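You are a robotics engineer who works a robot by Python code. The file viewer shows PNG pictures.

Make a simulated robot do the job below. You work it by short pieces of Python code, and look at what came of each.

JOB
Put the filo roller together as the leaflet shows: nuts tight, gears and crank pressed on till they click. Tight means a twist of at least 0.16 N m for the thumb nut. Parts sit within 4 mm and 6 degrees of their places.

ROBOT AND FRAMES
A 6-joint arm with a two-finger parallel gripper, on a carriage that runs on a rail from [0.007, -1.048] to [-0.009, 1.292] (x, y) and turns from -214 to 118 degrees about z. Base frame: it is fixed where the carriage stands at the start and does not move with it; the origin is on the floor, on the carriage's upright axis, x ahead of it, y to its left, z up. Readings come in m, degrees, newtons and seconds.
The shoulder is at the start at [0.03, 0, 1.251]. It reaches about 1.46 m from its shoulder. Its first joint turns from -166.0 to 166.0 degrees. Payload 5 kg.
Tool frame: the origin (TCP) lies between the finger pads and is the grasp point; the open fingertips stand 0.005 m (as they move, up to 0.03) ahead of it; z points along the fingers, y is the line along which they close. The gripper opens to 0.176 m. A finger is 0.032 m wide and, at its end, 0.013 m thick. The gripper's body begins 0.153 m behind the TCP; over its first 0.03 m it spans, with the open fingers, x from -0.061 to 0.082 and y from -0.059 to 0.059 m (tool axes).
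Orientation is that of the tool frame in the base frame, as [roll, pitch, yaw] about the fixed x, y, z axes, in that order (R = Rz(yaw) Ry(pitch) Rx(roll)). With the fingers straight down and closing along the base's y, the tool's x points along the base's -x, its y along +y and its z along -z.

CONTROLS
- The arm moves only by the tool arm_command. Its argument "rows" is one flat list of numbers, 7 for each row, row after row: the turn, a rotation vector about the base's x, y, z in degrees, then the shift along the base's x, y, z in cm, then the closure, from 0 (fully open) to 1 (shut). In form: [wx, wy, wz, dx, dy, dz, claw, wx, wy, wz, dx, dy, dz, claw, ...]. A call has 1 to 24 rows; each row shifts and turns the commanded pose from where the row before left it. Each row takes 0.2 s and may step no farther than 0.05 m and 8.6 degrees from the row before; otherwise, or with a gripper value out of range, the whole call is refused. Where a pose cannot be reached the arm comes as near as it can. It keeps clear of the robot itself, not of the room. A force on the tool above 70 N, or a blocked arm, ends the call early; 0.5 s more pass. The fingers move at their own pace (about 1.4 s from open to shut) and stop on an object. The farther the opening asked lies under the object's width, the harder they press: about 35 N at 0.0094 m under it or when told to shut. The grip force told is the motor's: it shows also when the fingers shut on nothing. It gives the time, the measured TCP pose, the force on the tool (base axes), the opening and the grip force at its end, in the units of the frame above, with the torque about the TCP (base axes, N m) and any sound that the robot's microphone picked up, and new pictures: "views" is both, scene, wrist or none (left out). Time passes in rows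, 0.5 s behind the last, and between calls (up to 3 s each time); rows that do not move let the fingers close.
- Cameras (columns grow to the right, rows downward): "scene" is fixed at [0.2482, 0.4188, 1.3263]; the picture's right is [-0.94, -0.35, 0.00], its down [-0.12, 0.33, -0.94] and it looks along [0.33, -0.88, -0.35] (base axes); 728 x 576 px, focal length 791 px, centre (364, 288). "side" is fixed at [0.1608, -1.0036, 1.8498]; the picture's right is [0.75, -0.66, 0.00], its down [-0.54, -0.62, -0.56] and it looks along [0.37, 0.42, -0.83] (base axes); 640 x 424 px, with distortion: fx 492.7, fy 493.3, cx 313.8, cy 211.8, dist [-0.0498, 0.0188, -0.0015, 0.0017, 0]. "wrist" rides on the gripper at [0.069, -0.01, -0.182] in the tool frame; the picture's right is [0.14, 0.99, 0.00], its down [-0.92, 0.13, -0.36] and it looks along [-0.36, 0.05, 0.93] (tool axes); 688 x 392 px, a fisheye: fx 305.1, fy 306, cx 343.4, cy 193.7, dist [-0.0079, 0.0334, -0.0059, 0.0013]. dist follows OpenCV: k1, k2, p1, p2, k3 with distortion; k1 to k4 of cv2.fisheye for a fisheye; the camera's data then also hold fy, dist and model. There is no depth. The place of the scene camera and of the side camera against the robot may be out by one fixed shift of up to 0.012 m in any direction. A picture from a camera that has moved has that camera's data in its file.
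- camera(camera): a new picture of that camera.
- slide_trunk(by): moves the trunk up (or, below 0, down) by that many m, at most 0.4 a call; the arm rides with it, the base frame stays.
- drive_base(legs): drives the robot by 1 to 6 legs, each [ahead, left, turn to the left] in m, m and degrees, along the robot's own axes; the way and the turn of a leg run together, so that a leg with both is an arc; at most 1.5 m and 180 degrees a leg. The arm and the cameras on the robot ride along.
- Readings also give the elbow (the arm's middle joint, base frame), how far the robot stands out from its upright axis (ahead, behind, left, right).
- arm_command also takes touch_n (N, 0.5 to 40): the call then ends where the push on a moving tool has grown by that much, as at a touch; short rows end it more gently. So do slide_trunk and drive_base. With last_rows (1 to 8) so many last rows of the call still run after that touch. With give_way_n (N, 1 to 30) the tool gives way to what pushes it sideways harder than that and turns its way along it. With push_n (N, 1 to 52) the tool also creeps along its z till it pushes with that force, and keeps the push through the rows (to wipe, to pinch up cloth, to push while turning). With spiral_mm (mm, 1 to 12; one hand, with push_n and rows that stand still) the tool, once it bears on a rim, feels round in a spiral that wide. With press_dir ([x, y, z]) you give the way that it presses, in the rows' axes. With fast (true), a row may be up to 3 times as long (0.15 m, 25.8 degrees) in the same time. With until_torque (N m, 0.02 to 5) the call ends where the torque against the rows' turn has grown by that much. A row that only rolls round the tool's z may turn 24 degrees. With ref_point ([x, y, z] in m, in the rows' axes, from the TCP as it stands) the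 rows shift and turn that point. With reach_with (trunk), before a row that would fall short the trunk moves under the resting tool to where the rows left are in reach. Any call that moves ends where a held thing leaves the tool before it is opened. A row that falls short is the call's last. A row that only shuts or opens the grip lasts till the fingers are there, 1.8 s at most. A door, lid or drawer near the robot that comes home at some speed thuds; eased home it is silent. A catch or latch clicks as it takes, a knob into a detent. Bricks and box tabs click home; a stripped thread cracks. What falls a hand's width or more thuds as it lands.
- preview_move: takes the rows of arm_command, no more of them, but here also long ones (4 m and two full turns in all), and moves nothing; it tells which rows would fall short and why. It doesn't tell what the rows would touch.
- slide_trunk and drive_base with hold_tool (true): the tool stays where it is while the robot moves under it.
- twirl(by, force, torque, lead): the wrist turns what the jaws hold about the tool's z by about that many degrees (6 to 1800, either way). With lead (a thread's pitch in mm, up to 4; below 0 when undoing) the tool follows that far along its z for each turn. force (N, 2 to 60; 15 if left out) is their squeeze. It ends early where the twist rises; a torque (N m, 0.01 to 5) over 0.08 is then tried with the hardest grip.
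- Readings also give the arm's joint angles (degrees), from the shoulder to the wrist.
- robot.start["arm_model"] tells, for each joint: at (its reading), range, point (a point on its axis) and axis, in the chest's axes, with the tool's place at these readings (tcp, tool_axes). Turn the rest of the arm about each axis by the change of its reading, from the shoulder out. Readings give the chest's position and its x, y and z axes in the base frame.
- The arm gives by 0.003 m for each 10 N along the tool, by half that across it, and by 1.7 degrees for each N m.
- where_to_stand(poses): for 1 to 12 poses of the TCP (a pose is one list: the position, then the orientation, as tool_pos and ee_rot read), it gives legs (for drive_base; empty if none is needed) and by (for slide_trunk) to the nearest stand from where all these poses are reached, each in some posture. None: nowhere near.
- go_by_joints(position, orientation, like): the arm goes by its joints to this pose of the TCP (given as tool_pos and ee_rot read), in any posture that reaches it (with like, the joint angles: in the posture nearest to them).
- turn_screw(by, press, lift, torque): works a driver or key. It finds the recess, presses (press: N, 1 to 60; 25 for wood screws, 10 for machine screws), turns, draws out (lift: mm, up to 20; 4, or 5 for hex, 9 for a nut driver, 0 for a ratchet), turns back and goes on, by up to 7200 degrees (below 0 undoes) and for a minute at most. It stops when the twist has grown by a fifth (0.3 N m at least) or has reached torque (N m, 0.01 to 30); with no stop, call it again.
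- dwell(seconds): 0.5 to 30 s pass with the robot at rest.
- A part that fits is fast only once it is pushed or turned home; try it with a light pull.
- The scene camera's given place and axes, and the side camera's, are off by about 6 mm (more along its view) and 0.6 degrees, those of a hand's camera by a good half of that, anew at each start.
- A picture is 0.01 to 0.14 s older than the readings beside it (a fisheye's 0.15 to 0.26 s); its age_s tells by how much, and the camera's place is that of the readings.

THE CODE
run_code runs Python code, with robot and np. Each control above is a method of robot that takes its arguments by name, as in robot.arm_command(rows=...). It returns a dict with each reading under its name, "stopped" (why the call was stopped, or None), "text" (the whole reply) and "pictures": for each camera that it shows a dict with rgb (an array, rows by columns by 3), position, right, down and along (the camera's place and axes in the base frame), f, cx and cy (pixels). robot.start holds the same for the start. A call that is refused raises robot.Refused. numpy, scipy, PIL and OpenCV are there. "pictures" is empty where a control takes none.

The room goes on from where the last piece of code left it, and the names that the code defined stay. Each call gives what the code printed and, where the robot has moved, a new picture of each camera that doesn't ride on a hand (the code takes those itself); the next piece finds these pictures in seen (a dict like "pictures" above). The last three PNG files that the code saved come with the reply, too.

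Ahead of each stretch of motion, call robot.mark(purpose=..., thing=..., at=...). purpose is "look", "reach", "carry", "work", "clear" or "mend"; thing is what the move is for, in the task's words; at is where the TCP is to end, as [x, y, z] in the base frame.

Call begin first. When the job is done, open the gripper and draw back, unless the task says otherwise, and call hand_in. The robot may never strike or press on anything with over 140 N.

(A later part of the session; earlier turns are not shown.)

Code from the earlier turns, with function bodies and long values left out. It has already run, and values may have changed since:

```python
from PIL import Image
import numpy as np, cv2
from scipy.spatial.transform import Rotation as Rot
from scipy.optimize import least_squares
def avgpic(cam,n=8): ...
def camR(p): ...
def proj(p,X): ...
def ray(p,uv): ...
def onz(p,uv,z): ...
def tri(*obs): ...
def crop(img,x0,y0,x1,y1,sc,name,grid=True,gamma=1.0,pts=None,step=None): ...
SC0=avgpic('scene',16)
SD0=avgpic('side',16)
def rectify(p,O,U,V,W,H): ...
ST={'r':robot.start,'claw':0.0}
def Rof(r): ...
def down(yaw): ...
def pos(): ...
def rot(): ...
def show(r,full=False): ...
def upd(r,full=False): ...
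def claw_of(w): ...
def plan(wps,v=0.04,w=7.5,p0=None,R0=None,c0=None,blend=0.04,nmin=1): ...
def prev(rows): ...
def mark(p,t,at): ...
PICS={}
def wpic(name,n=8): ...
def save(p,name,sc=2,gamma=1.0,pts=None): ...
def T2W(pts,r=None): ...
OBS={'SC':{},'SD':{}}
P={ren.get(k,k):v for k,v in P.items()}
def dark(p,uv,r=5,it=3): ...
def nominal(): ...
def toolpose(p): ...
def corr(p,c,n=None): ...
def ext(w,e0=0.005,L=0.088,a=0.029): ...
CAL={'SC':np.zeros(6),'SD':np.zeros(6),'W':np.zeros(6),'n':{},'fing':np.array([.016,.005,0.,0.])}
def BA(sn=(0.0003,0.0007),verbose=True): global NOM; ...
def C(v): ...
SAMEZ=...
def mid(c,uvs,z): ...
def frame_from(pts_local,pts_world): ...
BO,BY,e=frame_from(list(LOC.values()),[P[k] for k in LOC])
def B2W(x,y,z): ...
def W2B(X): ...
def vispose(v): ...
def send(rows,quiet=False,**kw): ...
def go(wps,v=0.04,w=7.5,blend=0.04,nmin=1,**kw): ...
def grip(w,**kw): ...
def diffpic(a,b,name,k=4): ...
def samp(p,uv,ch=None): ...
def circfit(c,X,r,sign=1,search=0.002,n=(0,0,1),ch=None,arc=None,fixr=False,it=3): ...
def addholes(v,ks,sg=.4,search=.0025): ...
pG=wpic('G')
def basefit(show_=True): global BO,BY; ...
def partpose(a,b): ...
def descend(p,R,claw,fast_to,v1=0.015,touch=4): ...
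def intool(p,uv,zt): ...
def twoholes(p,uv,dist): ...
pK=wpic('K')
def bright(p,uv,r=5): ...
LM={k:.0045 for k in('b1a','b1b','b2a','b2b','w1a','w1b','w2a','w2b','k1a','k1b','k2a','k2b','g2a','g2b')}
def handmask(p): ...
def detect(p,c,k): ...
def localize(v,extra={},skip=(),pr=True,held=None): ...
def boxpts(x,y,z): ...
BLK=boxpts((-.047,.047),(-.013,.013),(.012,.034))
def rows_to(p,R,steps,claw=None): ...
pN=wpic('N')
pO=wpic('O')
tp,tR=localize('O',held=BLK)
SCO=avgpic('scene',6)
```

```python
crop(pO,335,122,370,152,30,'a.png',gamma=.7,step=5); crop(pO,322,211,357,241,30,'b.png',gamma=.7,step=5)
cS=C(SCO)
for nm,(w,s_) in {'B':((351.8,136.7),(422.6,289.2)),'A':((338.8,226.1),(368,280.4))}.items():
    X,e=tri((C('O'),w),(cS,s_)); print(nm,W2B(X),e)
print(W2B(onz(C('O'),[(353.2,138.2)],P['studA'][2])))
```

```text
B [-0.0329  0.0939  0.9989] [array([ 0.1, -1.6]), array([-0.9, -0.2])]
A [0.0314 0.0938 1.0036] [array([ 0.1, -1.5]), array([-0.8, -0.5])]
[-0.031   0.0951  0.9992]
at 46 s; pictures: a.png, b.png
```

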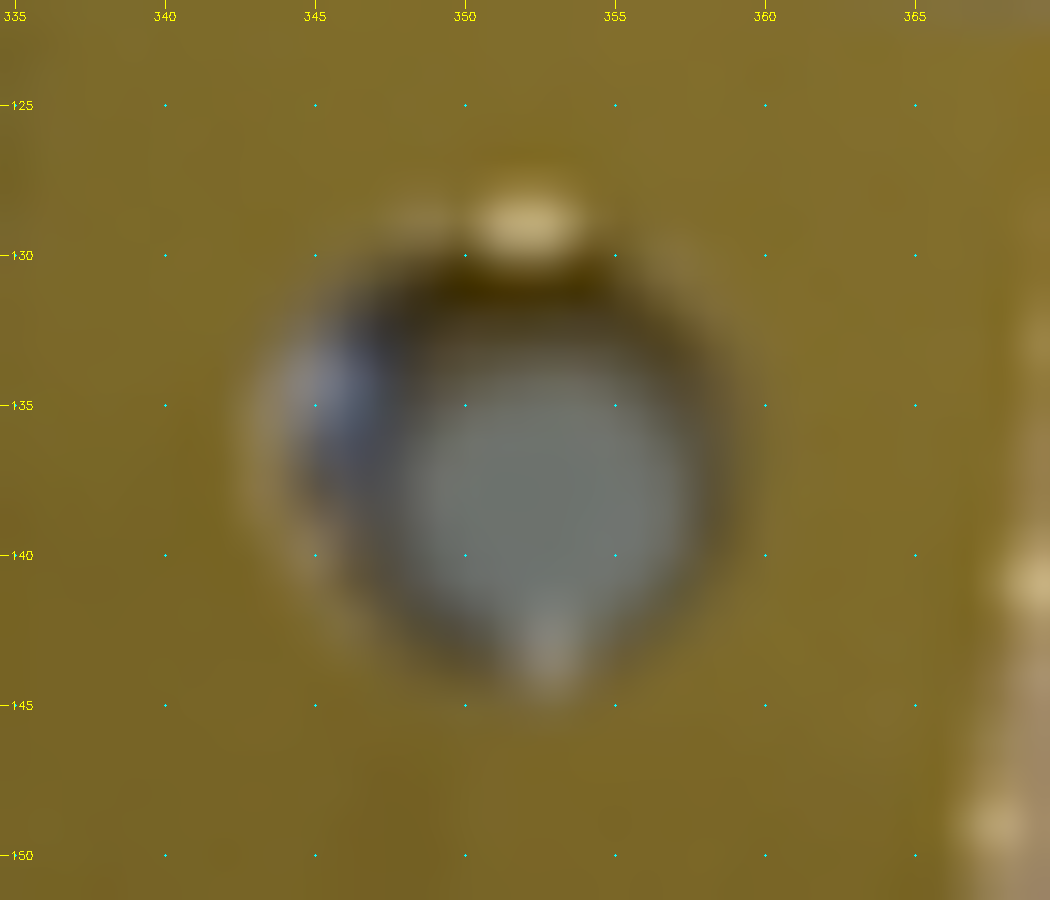

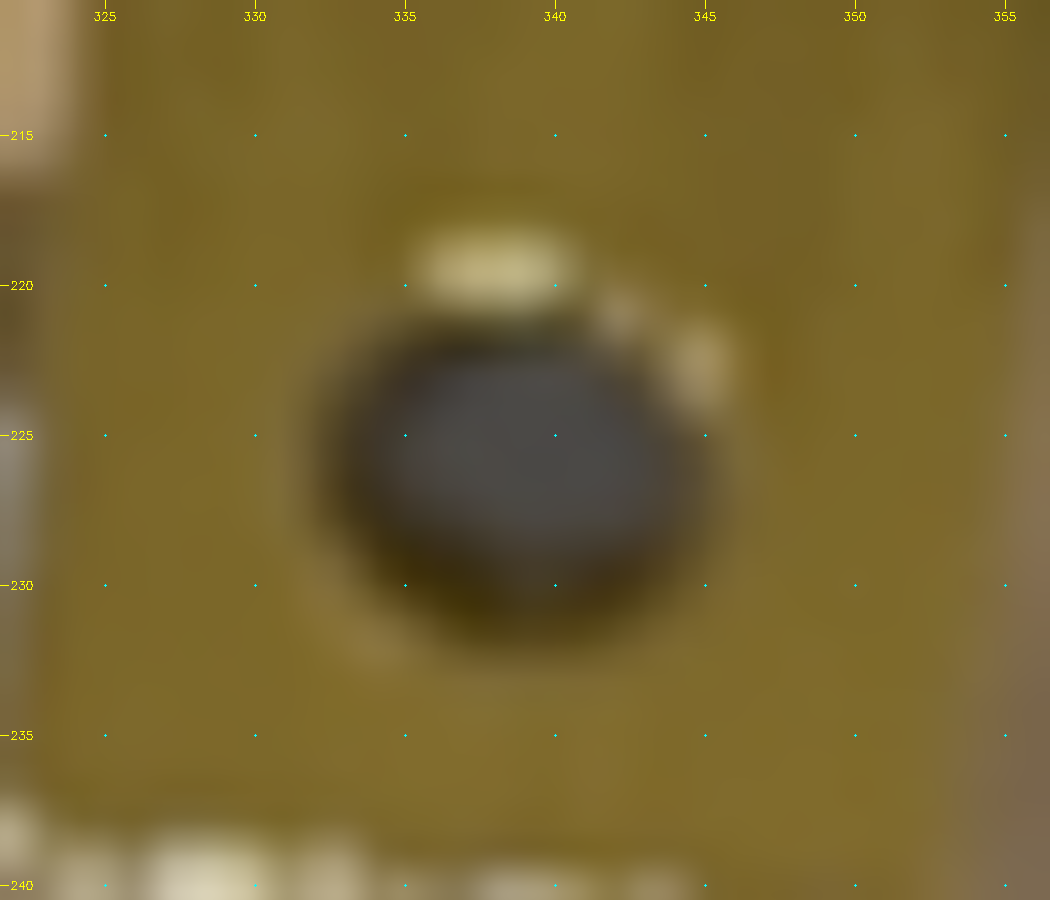

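```python
ST['p'],ST['R']=tp,tR
ey=Rot.from_euler('z',BY,degrees=True).apply([0,1,0]); ex=Rot.from_euler('z',BY,degrees=True).apply([1,0,0])
dR=Rot.from_rotvec(np.radians(4.2)*ey); c0=B2W(-0.0001,0.0939,0.9935); c1=B2W(0.0001,0.0945,0.9958)
pt=c1+dR.apply(tp-c0)
mark('mend','brass bearing block',pt)
r=go([(pt,dR*tR,None)],v=0.002,w=1.5,nmin=3)
pP=wpic('P'); tp,tR=localize('P',held=BLK)
crop(pP,315,110,385,250,9,'a.png',gamma=.8)
SCP=avgpic('scene',6); crop(SCP,345,265,445,325,10,'b.png')
```

```text
time=47.6 tool_pos=[0.5065, -0.3995, 1.0171] ee_rot=[179.8, -4.3, -173.5] contact_force=[0.7, -0.3, -3.1] torque=[0.0, 0.08, -0.02] width=0.0238 grip_force=34.7 stopped= None
   > joints allow a turn about the tool's z of: [160.0, -180.0]
   reading-est mm [-1.1  1.  -2.4] deg [0.23 0.21 0.55]
P lm 12 rms 0.34 {'b2b': [-0.2, 0.8]} n [ 2.3 -1.2  1.4 -0.8 -3.9 -1.1]
   tcp [ 0.5088 -0.4006  1.0178] base [0.002  0.0943 1.0178] rpy [ 179.86   -4.05 -173.59] vis-est mm [ 1.1 -0.1 -1.7] [ 0.2  -0.05  0.47]
at 48 s; pictures: scene, side, a.png, b.png
```

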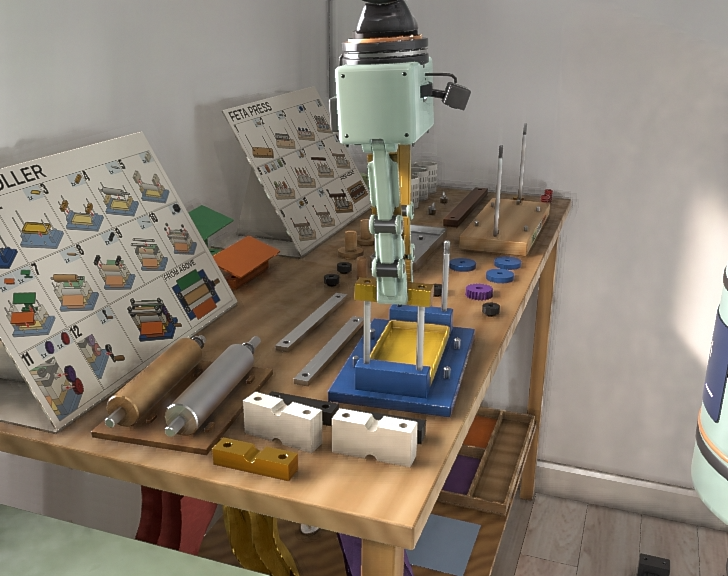

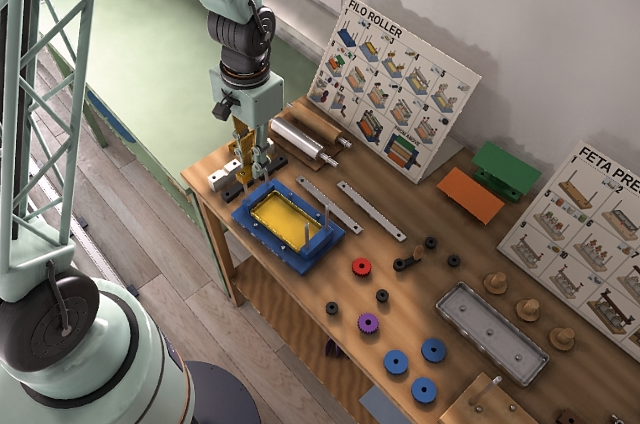

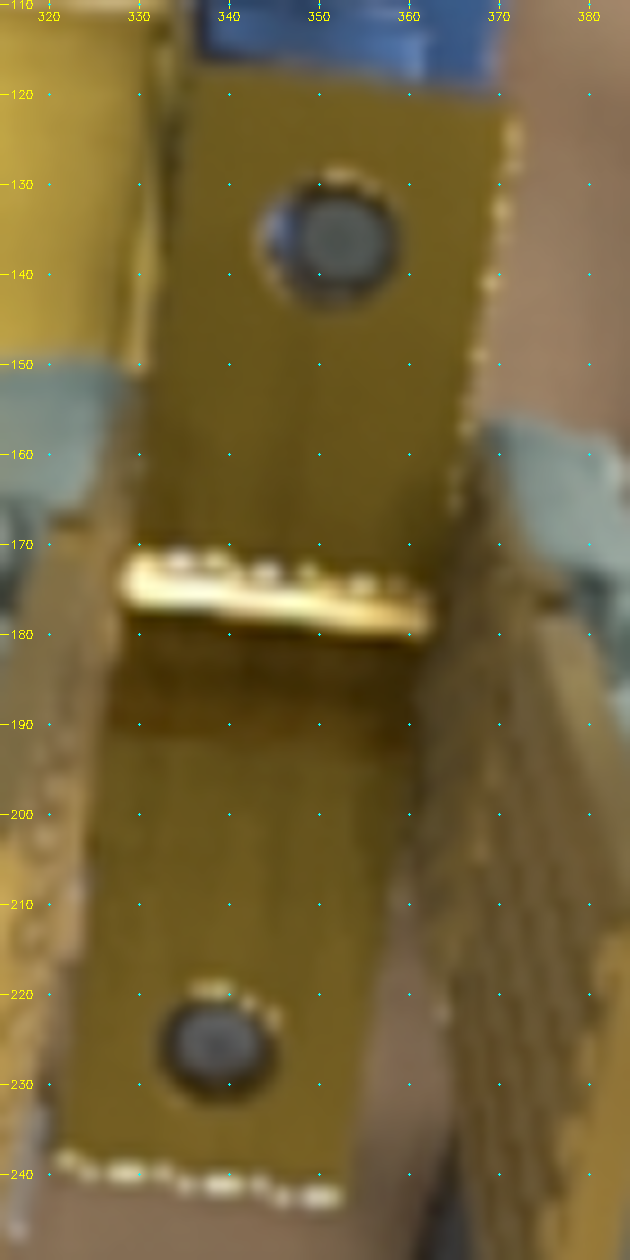

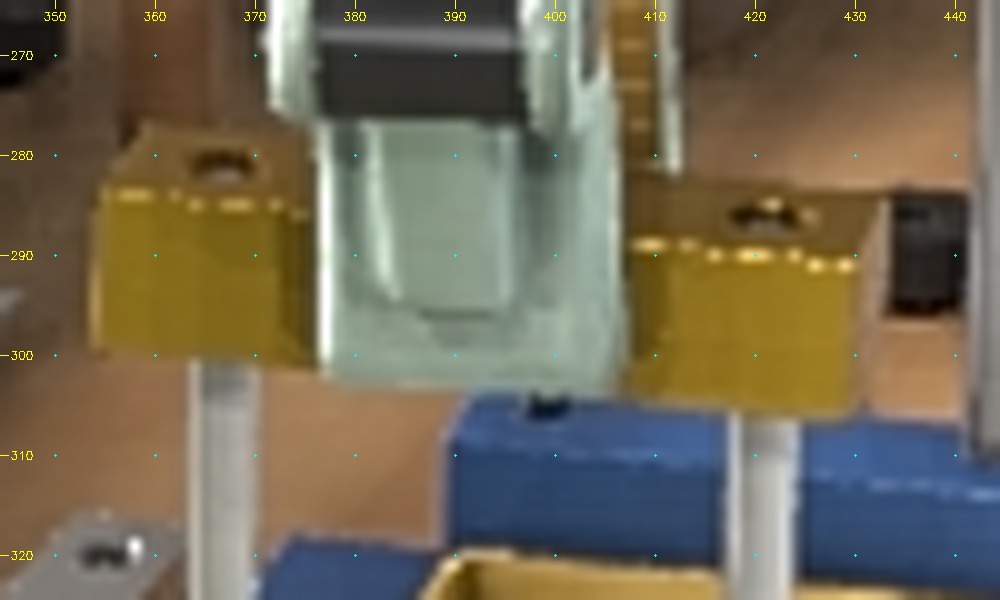

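```python
ST['p'],ST['R']=tp,tR
d=100*(0.0003*ex+0.0002*ey)
r=send([[0,0,-0.4,d[0],d[1],0,1.0]],quiet=True)
def wiggle(n=8,a=0.0004,yaw=0.0,claw=None):
    claw=ST['claw'] if claw is None else claw
    t=np.arange(n+1)*2*np.pi/4; amp=np.r_[0,np.ones(n-1),0]; pts=np.c_[amp*a*np.cos(t),amp*a*np.sin(t)]; yw=amp*yaw*np.sin(t*.75)
    return np.array([[0,0,yw[i+1]-yw[i],*(100*(pts[i+1]-pts[i])),0,claw] for i in range(n)])
mark('carry','brass bearing block',B2W(0,0.095,0.931))
r=send(wiggle(6),push_n=3,press_dir=[0,0,-1])
```

```text
time=49.7 tool_pos=[0.5075, -0.4006, 1.0109] ee_rot=[179.8, -4.4, -173.9] contact_force=[-0.4, -0.6, -3.7] torque=[-0.01, 0.01, -0.02] width=0.0238 grip_force=34.7 stopped= None
   > joints allow a turn about the tool's z of: [160.0, -180.0]
   reading-est mm [0. 0. 0.] deg [0. 0. 0.]
at 50 s; pictures: scene, side
```

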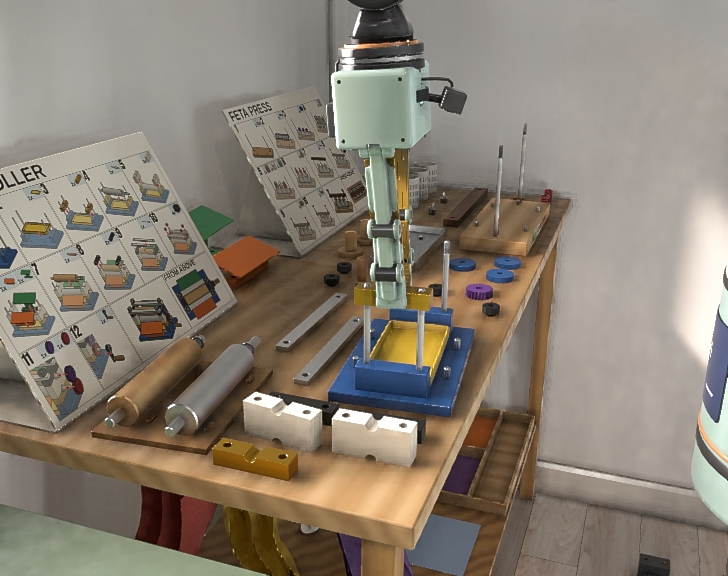

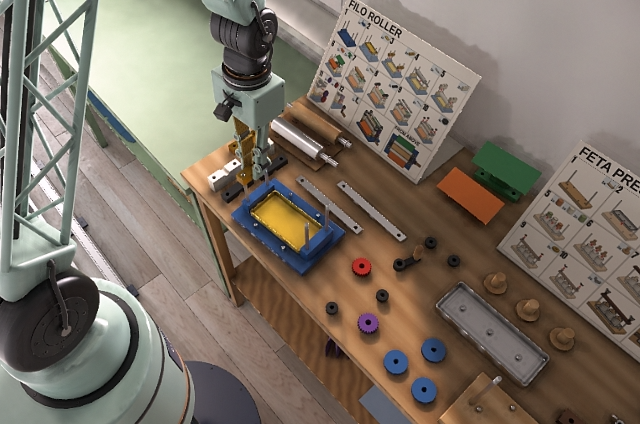

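```python
rows=[[0,0,0,0,0,-s*100,1.0] for s in [.002,.003]+[.005]*15+[.003,.003]]
r=send(rows,touch_n=6)
pQ=wpic('Q'); tp,tR=localize('Q',held=BLK)
crop(avgpic('scene',4),330,330,460,410,8,'b.png')
```

```text
time=53.9 tool_pos=[0.5061, -0.3984, 0.9328] ee_rot=[179.7, -4.4, -174.0] contact_force=[-1.0, 0.6, -3.5] torque=[-0.04, 0.09, -0.01] width=0.0238 grip_force=34.3 stopped= stopped in row 19: the force on the tool changed by as much as was asked; the commanded pose now lies on the row's line, as far along as the tool got
   > joints allow a turn about the tool's z of: [170.0, -180.0]
   > stopped in row 19: the force on the tool changed by as much as was asked; the commanded pose now lies on the row's line, as far along as the tool got
   reading-est mm [0. 0. 0.] deg [0. 0. 0.]
Q lm 11 rms 0.33 {} n [ 0.2 -0.8  0.7 -2.3  0.6 -0.4]
   tcp [ 0.5076 -0.4     0.9327] base [0.0009 0.095  0.9327] rpy [ 179.89   -4.25 -174.09] vis-est mm [ 1.5 -1.6 -0.1] [-0.18 -0.17 -0.07]
at 54 s; pictures: scene, side, b.png
```

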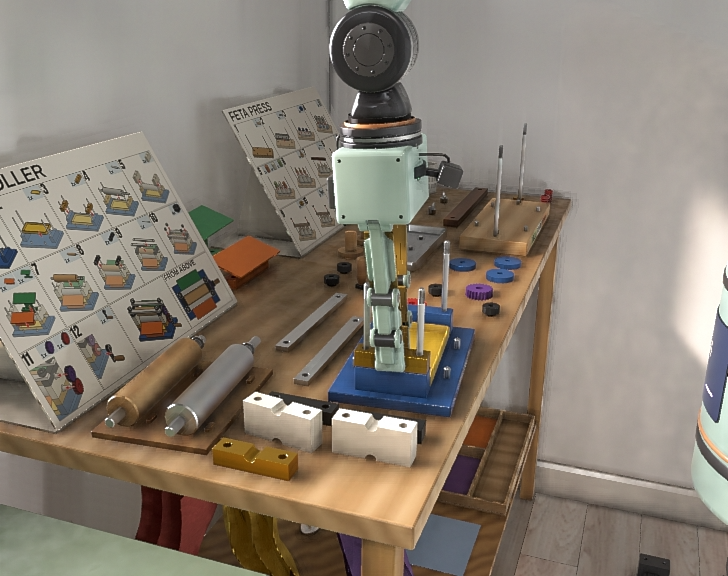

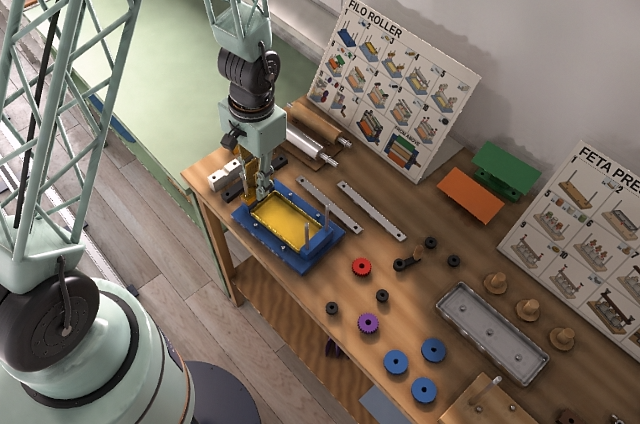

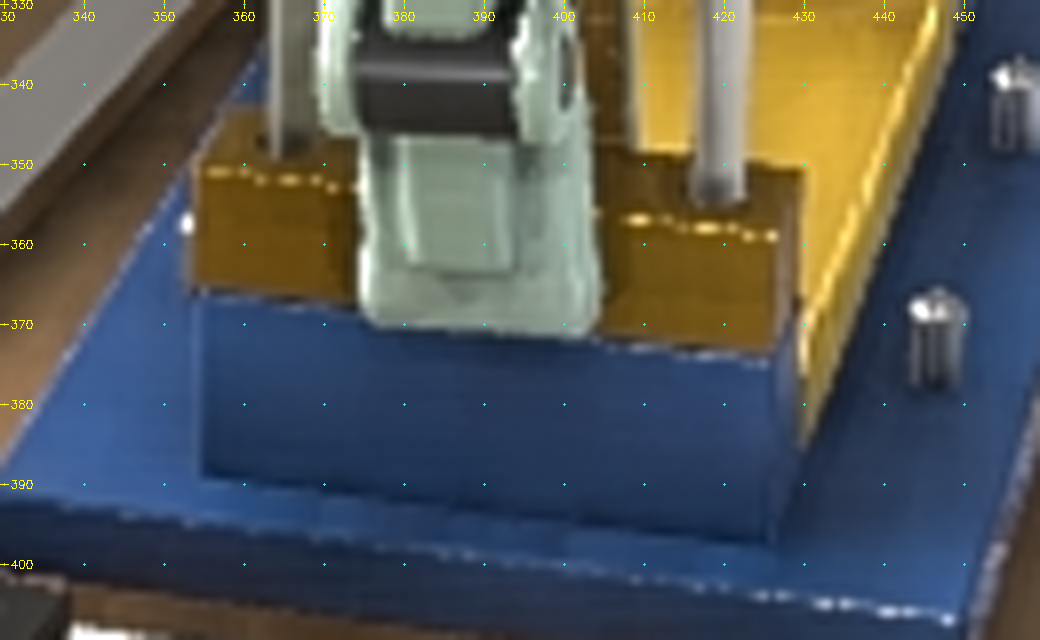

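```python
for v in 'JLMNOPQ':
    if v not in('J','L','Q'): OBS.pop(v,None)
ST['p'],ST['R']=tp,tR
mark('clear','brass bearing block',B2W(0,0.095,1.04))
r=grip(0.036,quiet=True)
g,gy=partpose('g2a','g2b')
mark('reach','second brass bearing block',(g[0],g[1],0.8825))
r=go([(B2W(0,0.095,0.97),down(180+BY),None),(B2W(0,0.095,1.055),None,None),((g[0],g[1],1.0),down(180+gy),None),((g[0],g[1],0.925),None,None)],v=0.035,blend=.03)
pR=wpic('R'); tp,tR=localize('R')
crop(pR,200,70,430,290,4,'a.png',gamma=.8,pts=proj(C('R'),[P[k] for k in OBS['R']]+[P['g2a'],P['g2b']]))
```

```text
time=57.8 tool_pos=[0.5964, -0.2157, 0.9245] ee_rot=[179.9, -0.2, -179.5] contact_force=[-0.1, -0.3, 0.6] torque=[0.03, -0.03, 0.0] width=0.0357 grip_force=0.1 stopped= None
   > joints allow a turn about the tool's z of: [140.0, -200.0]
   reading-est mm [-0.4  1.7 -0.5] deg [0.1  0.2  0.02]
R lm 13 rms 0.38 {'g2a': [0.3, -0.9], 'g2b': [-0.0, 1.1]} n [ 0.6  0.1  2.4 -5.  -0.1 -2.6]
   tcp [ 0.5968 -0.2162  0.9265] base [0.1091 0.2683 0.9265] rpy [-179.85   -0.14 -179.6 ] vis-est mm [0.  1.1 1.5] [-0.15  0.14 -0.08]
at 58 s; pictures: scene, side, a.png
```

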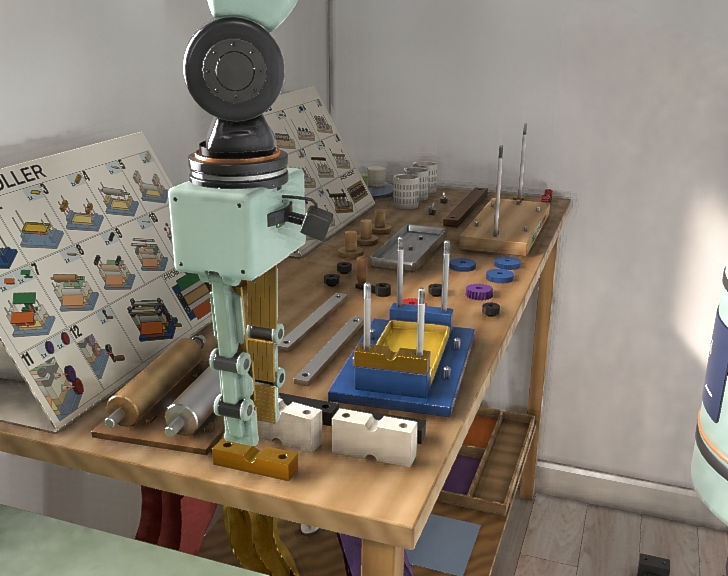

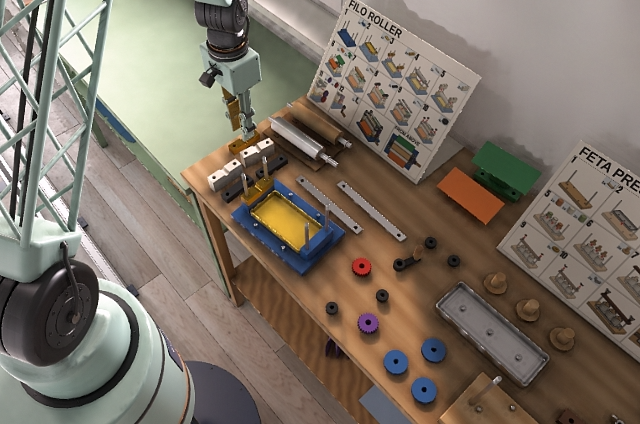

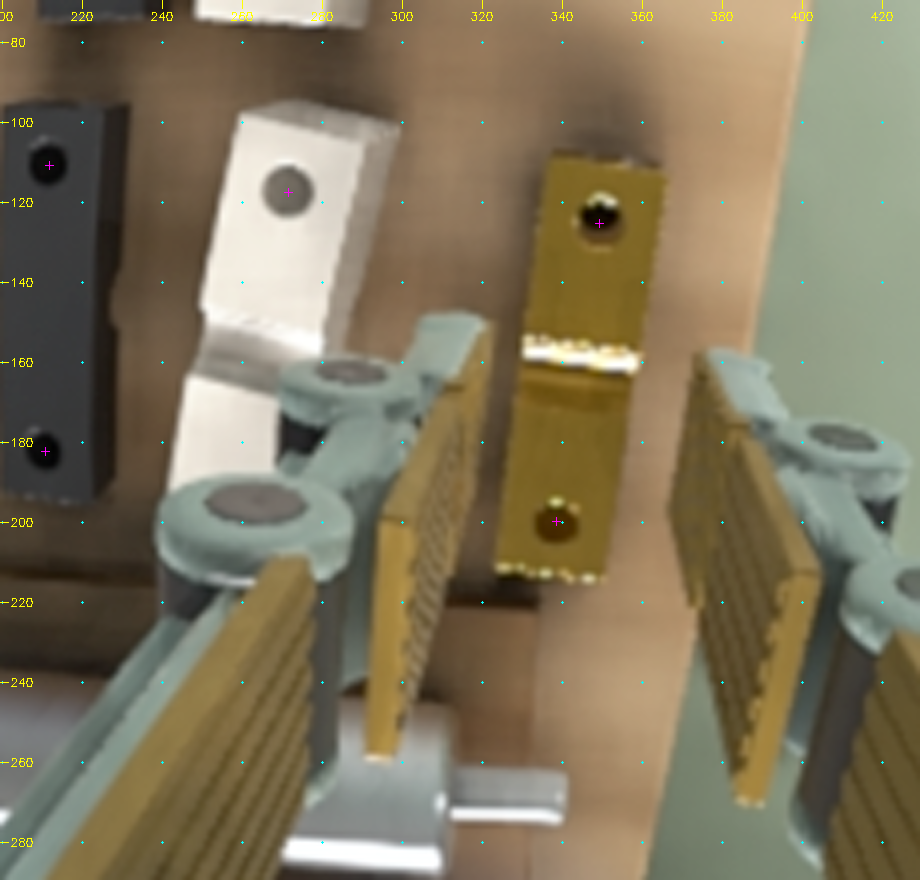

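```python
OBS['R'].pop('g2a');OBS['R'].pop('g2b')
ST['p'],ST['R']=tp,tR
r=descend((g[0],g[1],0.882),down(180+gy),claw_of(0.036),0.018)
assert not r['stopped']
r=grip(0.0)
assert 0.021<r['width']<0.026
LM.pop('g2a');LM.pop('g2b')
pS=wpic('S',4)
mark('carry','second brass bearing block',B2W(0,-0.095,0.932))
r=go([((g[0],g[1],0.97),None,None),(B2W(0.03,0.17,1.065),down(184),None),(B2W(0,-0.095,1.06),down(185.95),None),(B2W(0,-0.095,1.036),None,None)],v=0.035,blend=.03)
pT=wpic('T'); tp,tR=localize('T',held=BLK)
crop(pT,315,110,385,250,8,'a.png',gamma=.8,pts=proj(C('T'),[P['studC'],P['studD']]))
save(pT,'b.png',pts=proj(C('T'),[P[k] for k in OBS['T']]+[P['studA'],P['studB']]))
```

```text
time=60.1 tool_pos=[0.5969, -0.218, 0.8804] ee_rot=[179.7, 0.2, -179.4] contact_force=[-0.1, -0.5, 0.0] torque=[-0.01, 0.01, 0.01] width=0.0357 grip_force=0.0 stopped= None
   > joints allow a turn about the tool's z of: [140.0, -200.0]
   reading-est mm [ 0.1 -0.6 -1.6] deg [ 0.3  -0.2   0.12]
time=60.9 tool_pos=[0.5968, -0.218, 0.8806] ee_rot=[179.7, 0.2, -179.4] contact_force=[0.5, 0.2, 0.1] torque=[-0.02, 0.06, 0.03] width=0.0243 grip_force=34.6 stopped= None
   > mean force: [0.21, -0.01, 0.02]
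   > joints allow a turn about the tool's z of: [140.0, -200.0]
   reading-est mm [ 0.  -0.6 -1.4] deg [ 0.3  -0.2   0.12]
time=64.8 tool_pos=[0.5262, -0.5899, 1.0346] ee_rot=[179.6, 0.3, -174.1] contact_force=[-0.7, 0.7, -3.1] torque=[-0.04, -0.05, 0.0] width=0.0243 grip_force=35.0 stopped= None
   > joints allow a turn about the tool's z of: [180.0, -160.0]
   reading-est mm [-0.6 -0.9 -1.4] deg [ 0.43 -0.26 -0.05]
T lm 12 rms 0.43 {'w2b': [1.0, 0.8], 'crankhub': [0.0, -0.9], 'pin1': [0.4, -1.0]} n [ 0.3 -1.1  2.5  0.4 -0.1 -3.3]
   tcp [ 0.5262 -0.589   1.0358] base [-0.0006 -0.0948  1.0358] rpy [ 179.59    0.25 -174.3 ] vis-est mm [-0.6  0.1 -0.2] [ 0.43 -0.2  -0.25]
at 65 s; pictures: scene, side, a.png, b.png
```

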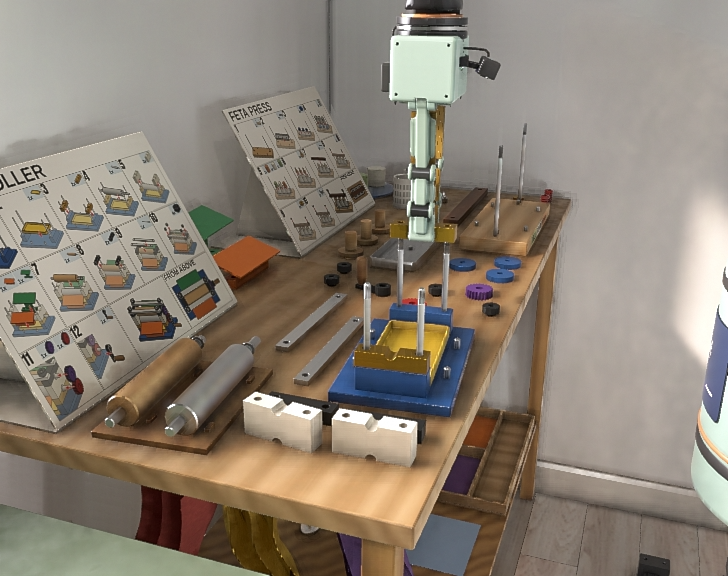

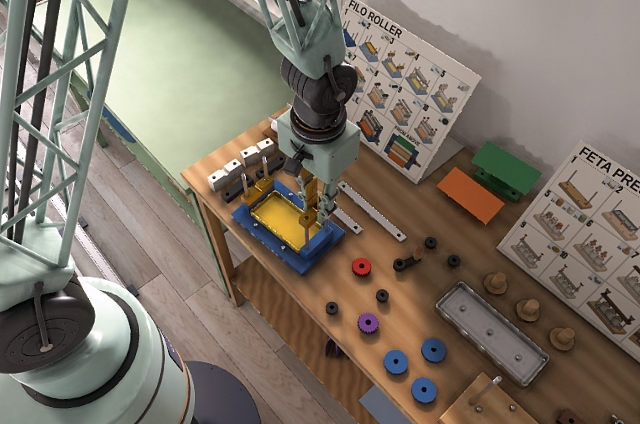

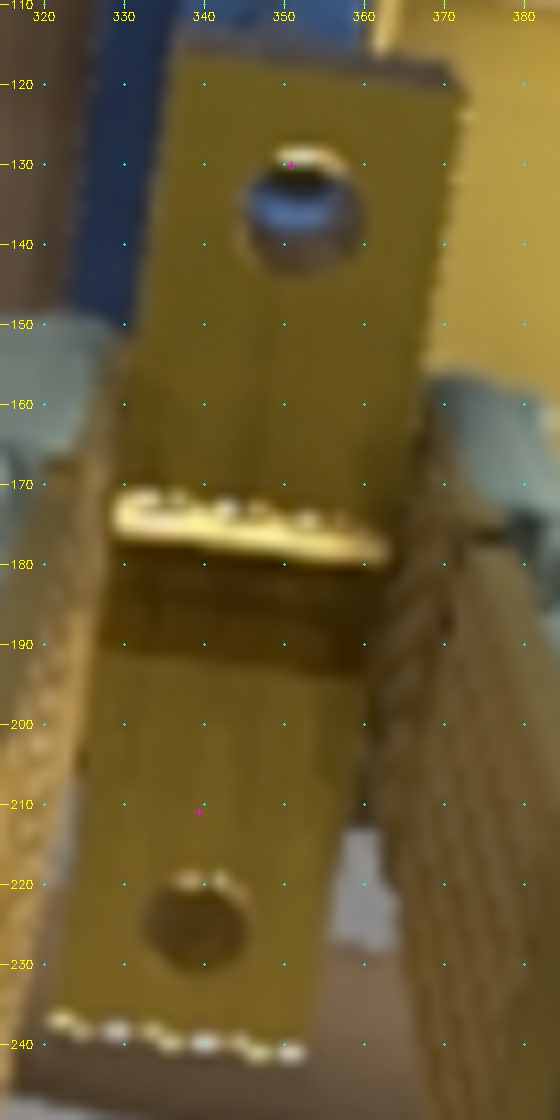

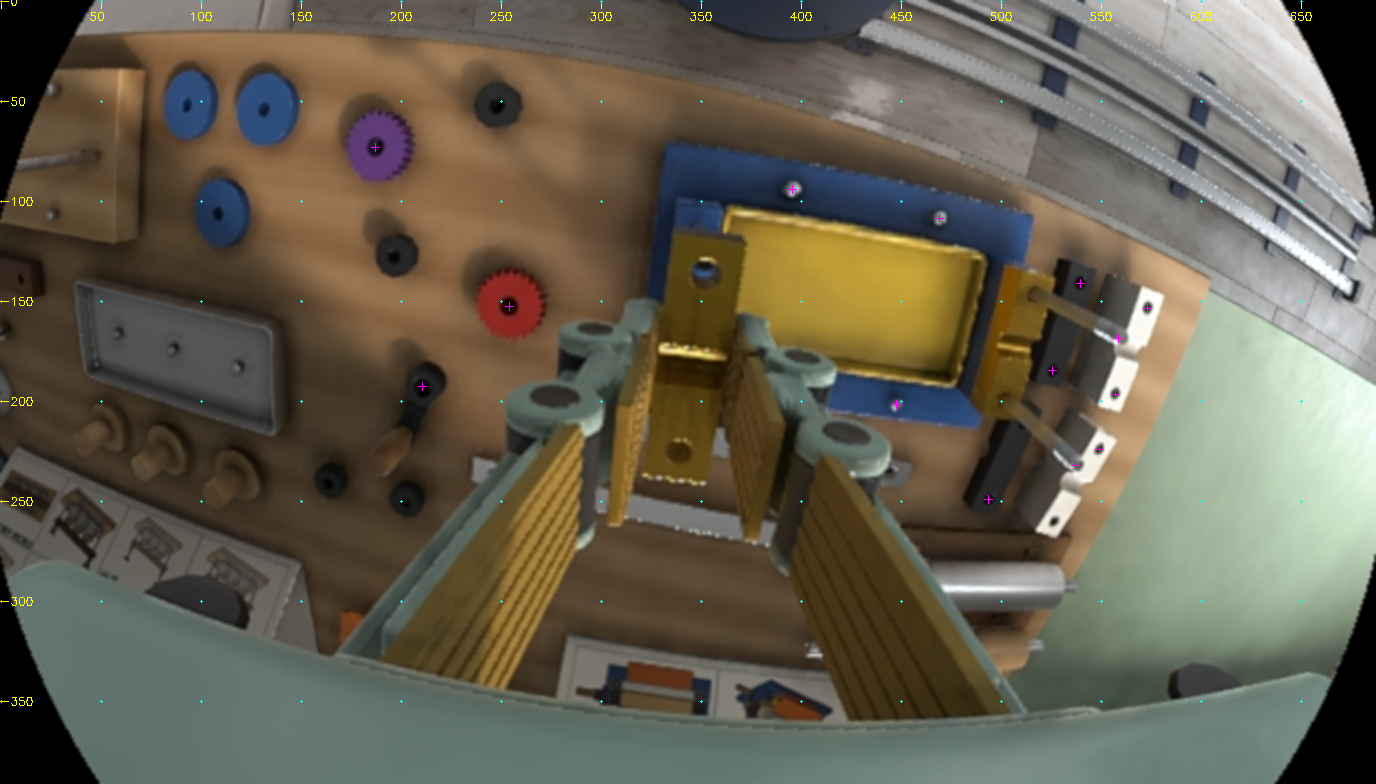

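```python
for k,(t,sc,sd) in {'d1':((131.5,54),(499,272.3),(395.8,361.7)),'d2':((93,52),(507.5,259.7),(423.3,389.6)),'d3':((108.3,106.3),(461.8,261.4),(433.2,349.7))}.items():
    OBS['T'][k]=(*dark(pT,t,5),.4); OBS['SD'][k]=(*dark(SD0,sd,4),.4); OBS['SC'][k]=(*sc,.6); LM[k]=.0045
    P[k]=tri((C('T'),OBS['T'][k][:2]),(C('SD'),OBS['SD'][k][:2]))[0]
for k in('nutA','nutB','nutC','nutD'): LM[k]=.0042
SAMEZ+=[['d1','d2','d3'],['nutA','nutB','nutC','nutD'],['red','purple']]
import re,inspect
def localize(v,extra={},skip=(),pr=True,held=None):
    p=PICS[v]; m=handmask(p); n=np.zeros(6)
    if held is not None:
        tp,tR=toolpose(p); cv2.fillConvexPoly(m,cv2.convexHull(proj(corr(p,CAL['W']),tp+tR.apply(held)).astype(np.int32)),1)
    m=cv2.dilate(m,np.ones((7,7),np.uint8))
    for it in range(2):
        c=corr(p,CAL['W'],n); ob=dict(extra)
        for k in LM:
            if k in skip or k in extra: continue
            u,vv=proj(c,P[k])[0]
            if not(8<u<680 and 8<vv<380) or m[int(vv),int(u)] or np.hypot(u-343,vv-194)>335: continue
            q,con,d=detect(p,c,k)
            if con>10 and d<(4.5 if it==0 else 1.5): ob[k]=(*q,.4 if (LM[k]>0 and k[0] not in'nc') else .6)
        if not ob: break
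        ks=list(ob); o=np.array([ob[k] for k in ks]); X=np.array([P[k] for k in ks])
        f=lambda x:np.r_[((proj(corr(p,CAL['W'],x),X)-o[:,:2])/o[:,2:3]).ravel(),x[:3]/.0012,x[3:]/.002]
        s=least_squares(f,n,loss='soft_l1',x_scale=1e-3); n=s.x
    CAL['n'][v]=n; tp,tR=vispose(v)
    if ob:
        OBS[v]=ob; e=proj(C(v),X)-o[:,:2]
        if pr: print(v,'lm',len(ks),'rms',np.sqrt((e**2).mean()).round(2),{k:x.round(1).tolist() for k,x in zip(ks,e) if np.abs(x).max()>.8},'n',(n*1000).round(1))
    if pr: print('   tcp',tp,'base',W2B(tp),'rpy',tR.as_euler('xyz',degrees=True).round(2),'vis-est mm',((tp-ST['p'])*1000).round(1),np.degrees((tR*ST['R'].inv()).as_rotvec()).round(2))
    return tp,tR
for v in 'LQ': localize(v,held=BLK,pr=False)
localize('T',held=BLK,pr=False)
import time; t0=time.time(); BA(sn=(0.0012,0.002),verbose=False); print(time.time()-t0,CAL['W']); basefit()
def inhand(v,uv,dist=.064):
    h=twoholes(PICS[v],uv,dist); tp,tR=vispose(v); w=W2B(tp+tR.apply(h)); d=w[1]-w[0]
    print(v,'holes tool',h.round(4).tolist(),'centre base',w.mean(0),'yaw rel',np.degrees(np.arctan2(d[1],d[0])).round(2)); return h
for v in 'NOP': localize(v,held=BLK,pr=False); OBS.pop(v)
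inhand('N',[(351.7,138),(338.8,225.2)]); print('stud tops N',W2B(onz(C('N'),[(350.3,136.7),(338,224)],1.0005)),'P',W2B(onz(C('P'),[(352.3,136.3),(338.4,225.3)],1.0005)))
h=inhand('T',[(352.3,136.4),(339,224.5)]); tp,tR=vispose('T'); print(tR.as_euler('xyz',degrees=True))
```

```text
34.65666604042053 [-0.001  -0.0003 -0.0002 -0.0074 -0.0019 -0.0007]
base [ 0.5169 -0.4944] 6.145828200691566 {'studA': [0.3, 0.3], 'studB': [0.6, -0.5], 'studC': [0.0, 0.3], 'studD': [-0.5, 0.3], 'pin1': [0.3, 0.0], 'pin2': [-0.2, 0.1], 'pin3': [-0.2, 0.2], 'pin4': [0.1, 0.1], 'basec1': [0.0, -0.1], 'basec2': [0.6, -0.4], 'basec3': [0.3, -0.6], 'basec4': [-0.7, 0.1], 'ped1': [-0.2, -0.3], 'ped2': [-0.1, -0.6], 'ped3': [-0.3, 0.3], 'ped4': [0.2, 0.8]} 0.999315536537676 0.8789824045443764 0.8564122070775808
N holes tool [[0.0307, -0.0001, 0.0143], [-0.0333, -0.0, 0.0143]] centre base [0.0007 0.0957 1.0026] yaw rel -0.13
stud tops N [[-0.0316  0.0948  1.0005]
 [ 0.0329  0.095   1.0005]] P [[-0.031   0.0948  1.0005]
 [ 0.0337  0.0945  1.0005]]
T holes tool [[0.0321, 0.0, 0.0128], [-0.0319, -0.0, 0.0128]] centre base [-0.0004 -0.0948  1.0226] yaw rel -0.45
[ 179.5183    0.2331 -174.2389]
at 65 s; pictures: none, as the robot has not moved
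```

```python
ST['p'],ST['R']=tp,tR
def ease_on(pt,Rt,n=18,a=0.0003,push=4,dz=0.0025):
    d=np.array(pt)-ST['p']; w=np.degrees((Rt*ST['R'].inv()).as_rotvec())
    rows=np.r_[[np.r_[w,100*d[0],100*d[1],-100*dz,ST['claw']]],wiggle(n,a)]
    return send(rows,push_n=push,press_dir=[0,0,-1])
Rt=Rot.from_euler('xyz',[179.8,0.15,185.76+0.28],degrees=True)
r=ease_on(B2W(-0.0001,-0.0947,1.03),Rt)
```

```text
time=68.8 tool_pos=[0.5266, -0.5903, 1.015] ee_rot=[179.8, -0.1, -173.7] contact_force=[-1.1, 0.4, 3.1] torque=[0.01, 0.38, 0.0] width=0.0243 grip_force=34.8 stopped= None
   > joints allow a turn about the tool's z of: [180.0, -160.0]
   reading-est mm [0. 0. 0.] deg [0. 0. 0.]
at 69 s; pictures: scene, side
```

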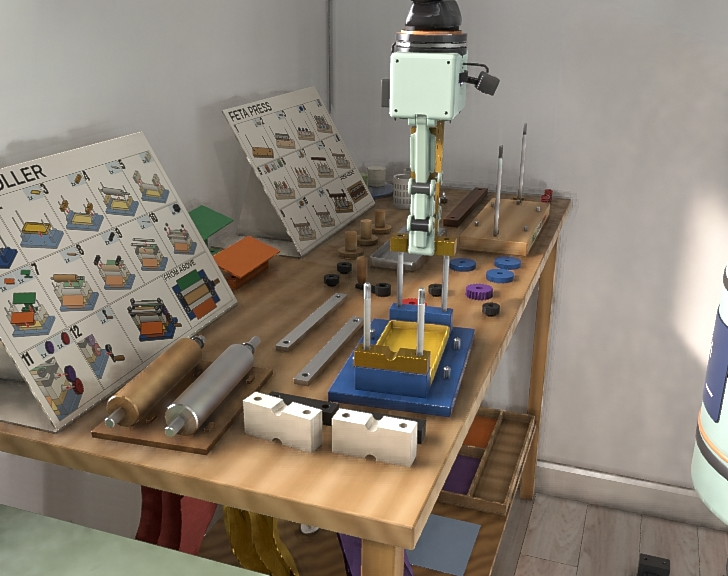

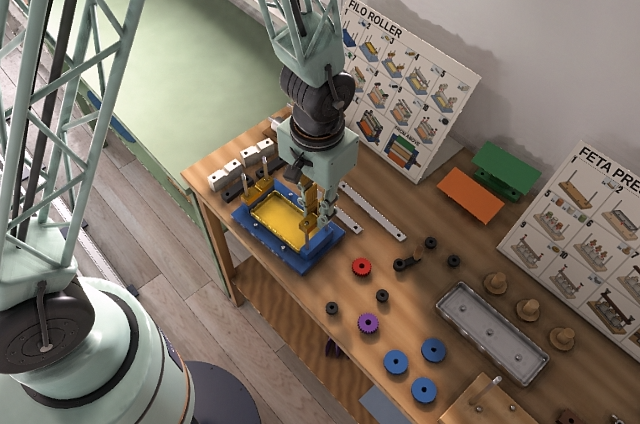

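```python
pU=wpic('U'); tp,tR=localize('U',held=BLK); OBS.pop('U')
def holeview(p,name='a.png',g=.7):
    a=p['rgb'][122:152,337:367]; b=p['rgb'][210:240,324:354]
    crop(a,0,0,30,30,20,'t1.png',gamma=g,grid=False); crop(b,0,0,30,30,20,'t2.png',gamma=g,grid=False)
    im=np.hstack([np.array(Image.open('t1.png')),np.array(Image.open('t2.png'))]).copy()
    import os; os.remove('t1.png'); os.remove('t2.png')
    for o,(x0,y0) in((0,(337,122)),(600,(324,210))):
        for x in range(x0+(-x0)%5,x0+30,5):
            cv2.putText(im,str(x),(o+int((x-x0+.5)*20)-14,14),0,.45,(255,255,0),1)
            for y in range(y0+(-y0)%5,y0+30,5): cv2.circle(im,(o+int((x-x0+.5)*20),int((y-y0+.5)*20)),2,(0,255,255),-1); cv2.putText(im,str(y),(o+2,int((y-y0+.5)*20)+4),0,.45,(255,255,0),1)
    Image.fromarray(im).save(name)
holeview(pU)
crop(avgpic('scene',4),380,215,470,275,10,'b.png')
```

```text
U lm 17 rms 0.2 {} n [ 1.2 -0.4  0.2 -5.1 -3.3 -1.8]
   tcp [ 0.5283 -0.5892  1.0146] base [ 0.0012 -0.0954  1.0146] rpy [-179.77    0.   -173.66] vis-est mm [ 1.7  1.1 -0.4] [-0.41 -0.15  0.04]
at 69 s; pictures: a.png, b.png
```

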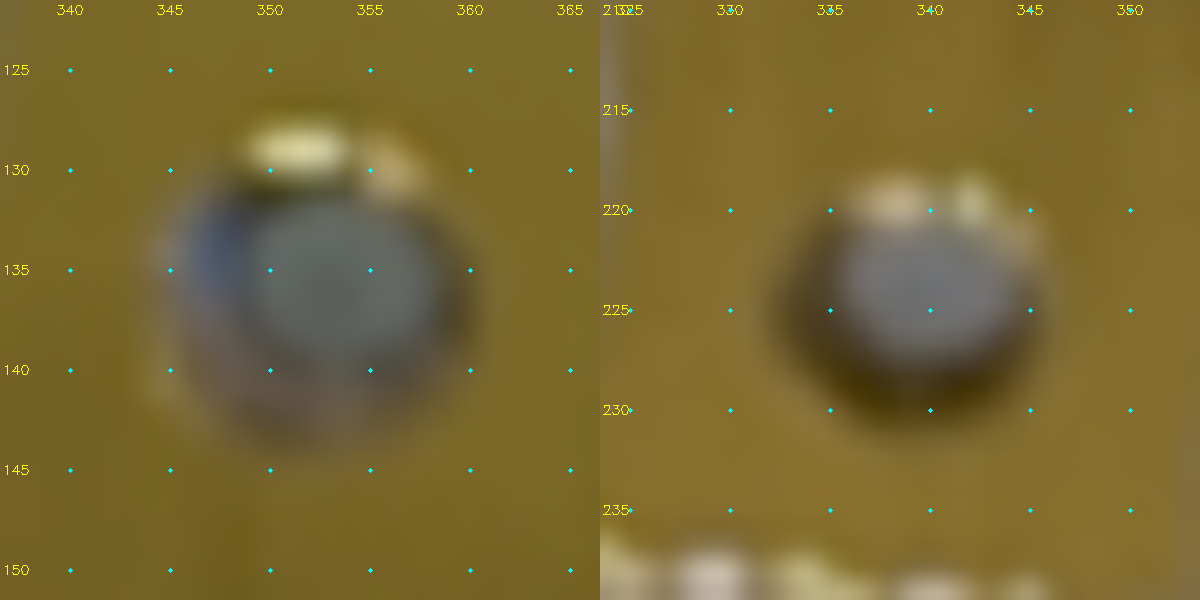

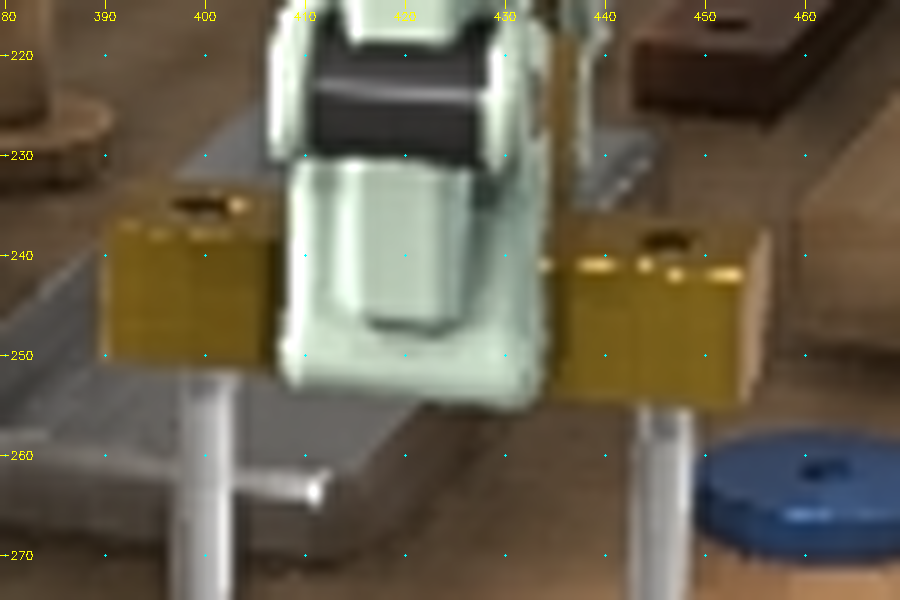

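```python
ST['p'],ST['R']=tp,tR
d=100*(-0.0004*ex+0.0007*ey)
r=send([[0,0,-0.15,d[0]/2,d[1]/2,0.2,1.0],[0,0,0,d[0]/2,d[1]/2,0,1.0]]+[[0,0,0,0,0,-0.1,1.0]]*7+[[0,0,0,0,0,-0.3,1.0]]+[[0,0,0,0,0,-0.6,1.0]]*12+[[0,0,0,0,0,-0.3,1.0]]*2,touch_n=8)
```

```text
time=74.8 tool_pos=[0.5261, -0.589, 0.9308] ee_rot=[-180.0, 0.0, -173.5] contact_force=[0.1, 0.1, -2.9] torque=[0.02, 0.04, 0.01] width=0.0243 grip_force=34.1 stopped= stopped in row 24: the force on the tool changed by as much as was asked; the commanded pose now lies on the row's line, as far along as the tool got
   > joints allow a turn about the tool's z of: [260.0, -260.0]
   > stopped in row 24: the force on the tool changed by as much as was asked; the commanded pose now lies on the row's line, as far along as the tool got
   reading-est mm [0. 0. 0.] deg [0. 0. 0.]
at 75 s; pictures: scene, side
```

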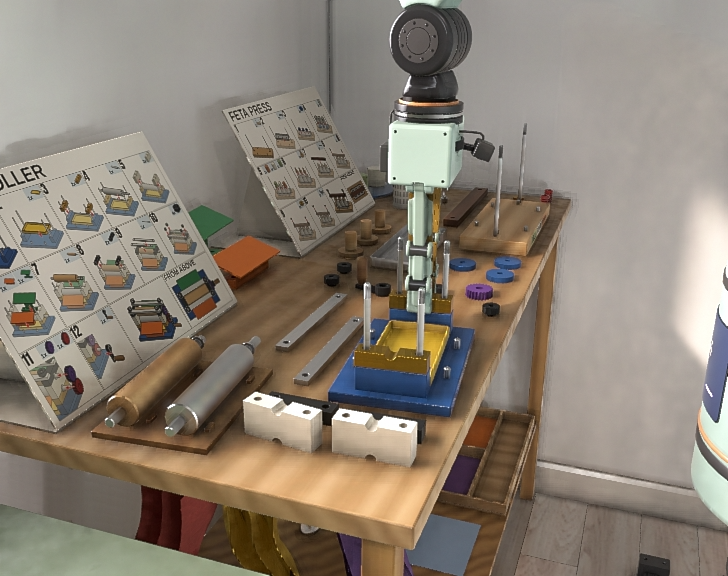

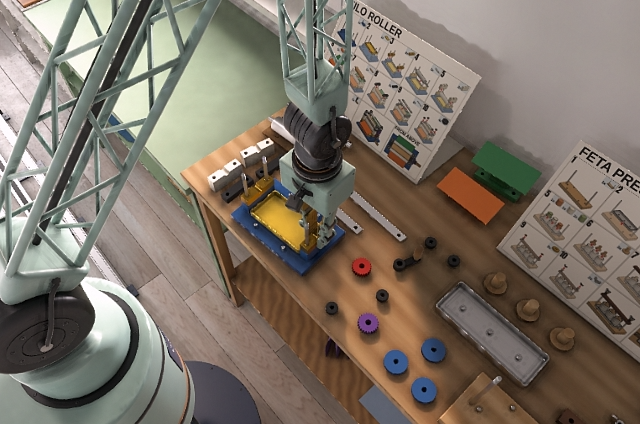

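```python
pV=wpic('V'); tp,tR=localize('V',held=BLK); ST['p'],ST['R']=tp,tR
crop(pG,70,150,190,310,8,'a.png',gamma=.8); crop(SD0,260,90,360,180,12,'b.png'); crop(pK,260,255,400,345,9,'c.png')
```

```text
V lm 15 rms 0.22 {} n [ 1.4  0.7  0.1 -3.4 -1.2 -0.8]
   tcp [ 0.5278 -0.589   0.93  ] base [ 0.0007 -0.0952  0.93  ] rpy [-179.76    0.18 -173.67] vis-est mm [ 1.7  0.  -0.8] [-0.22 -0.21 -0.17]
at 75 s; pictures: a.png, b.png, c.png
```

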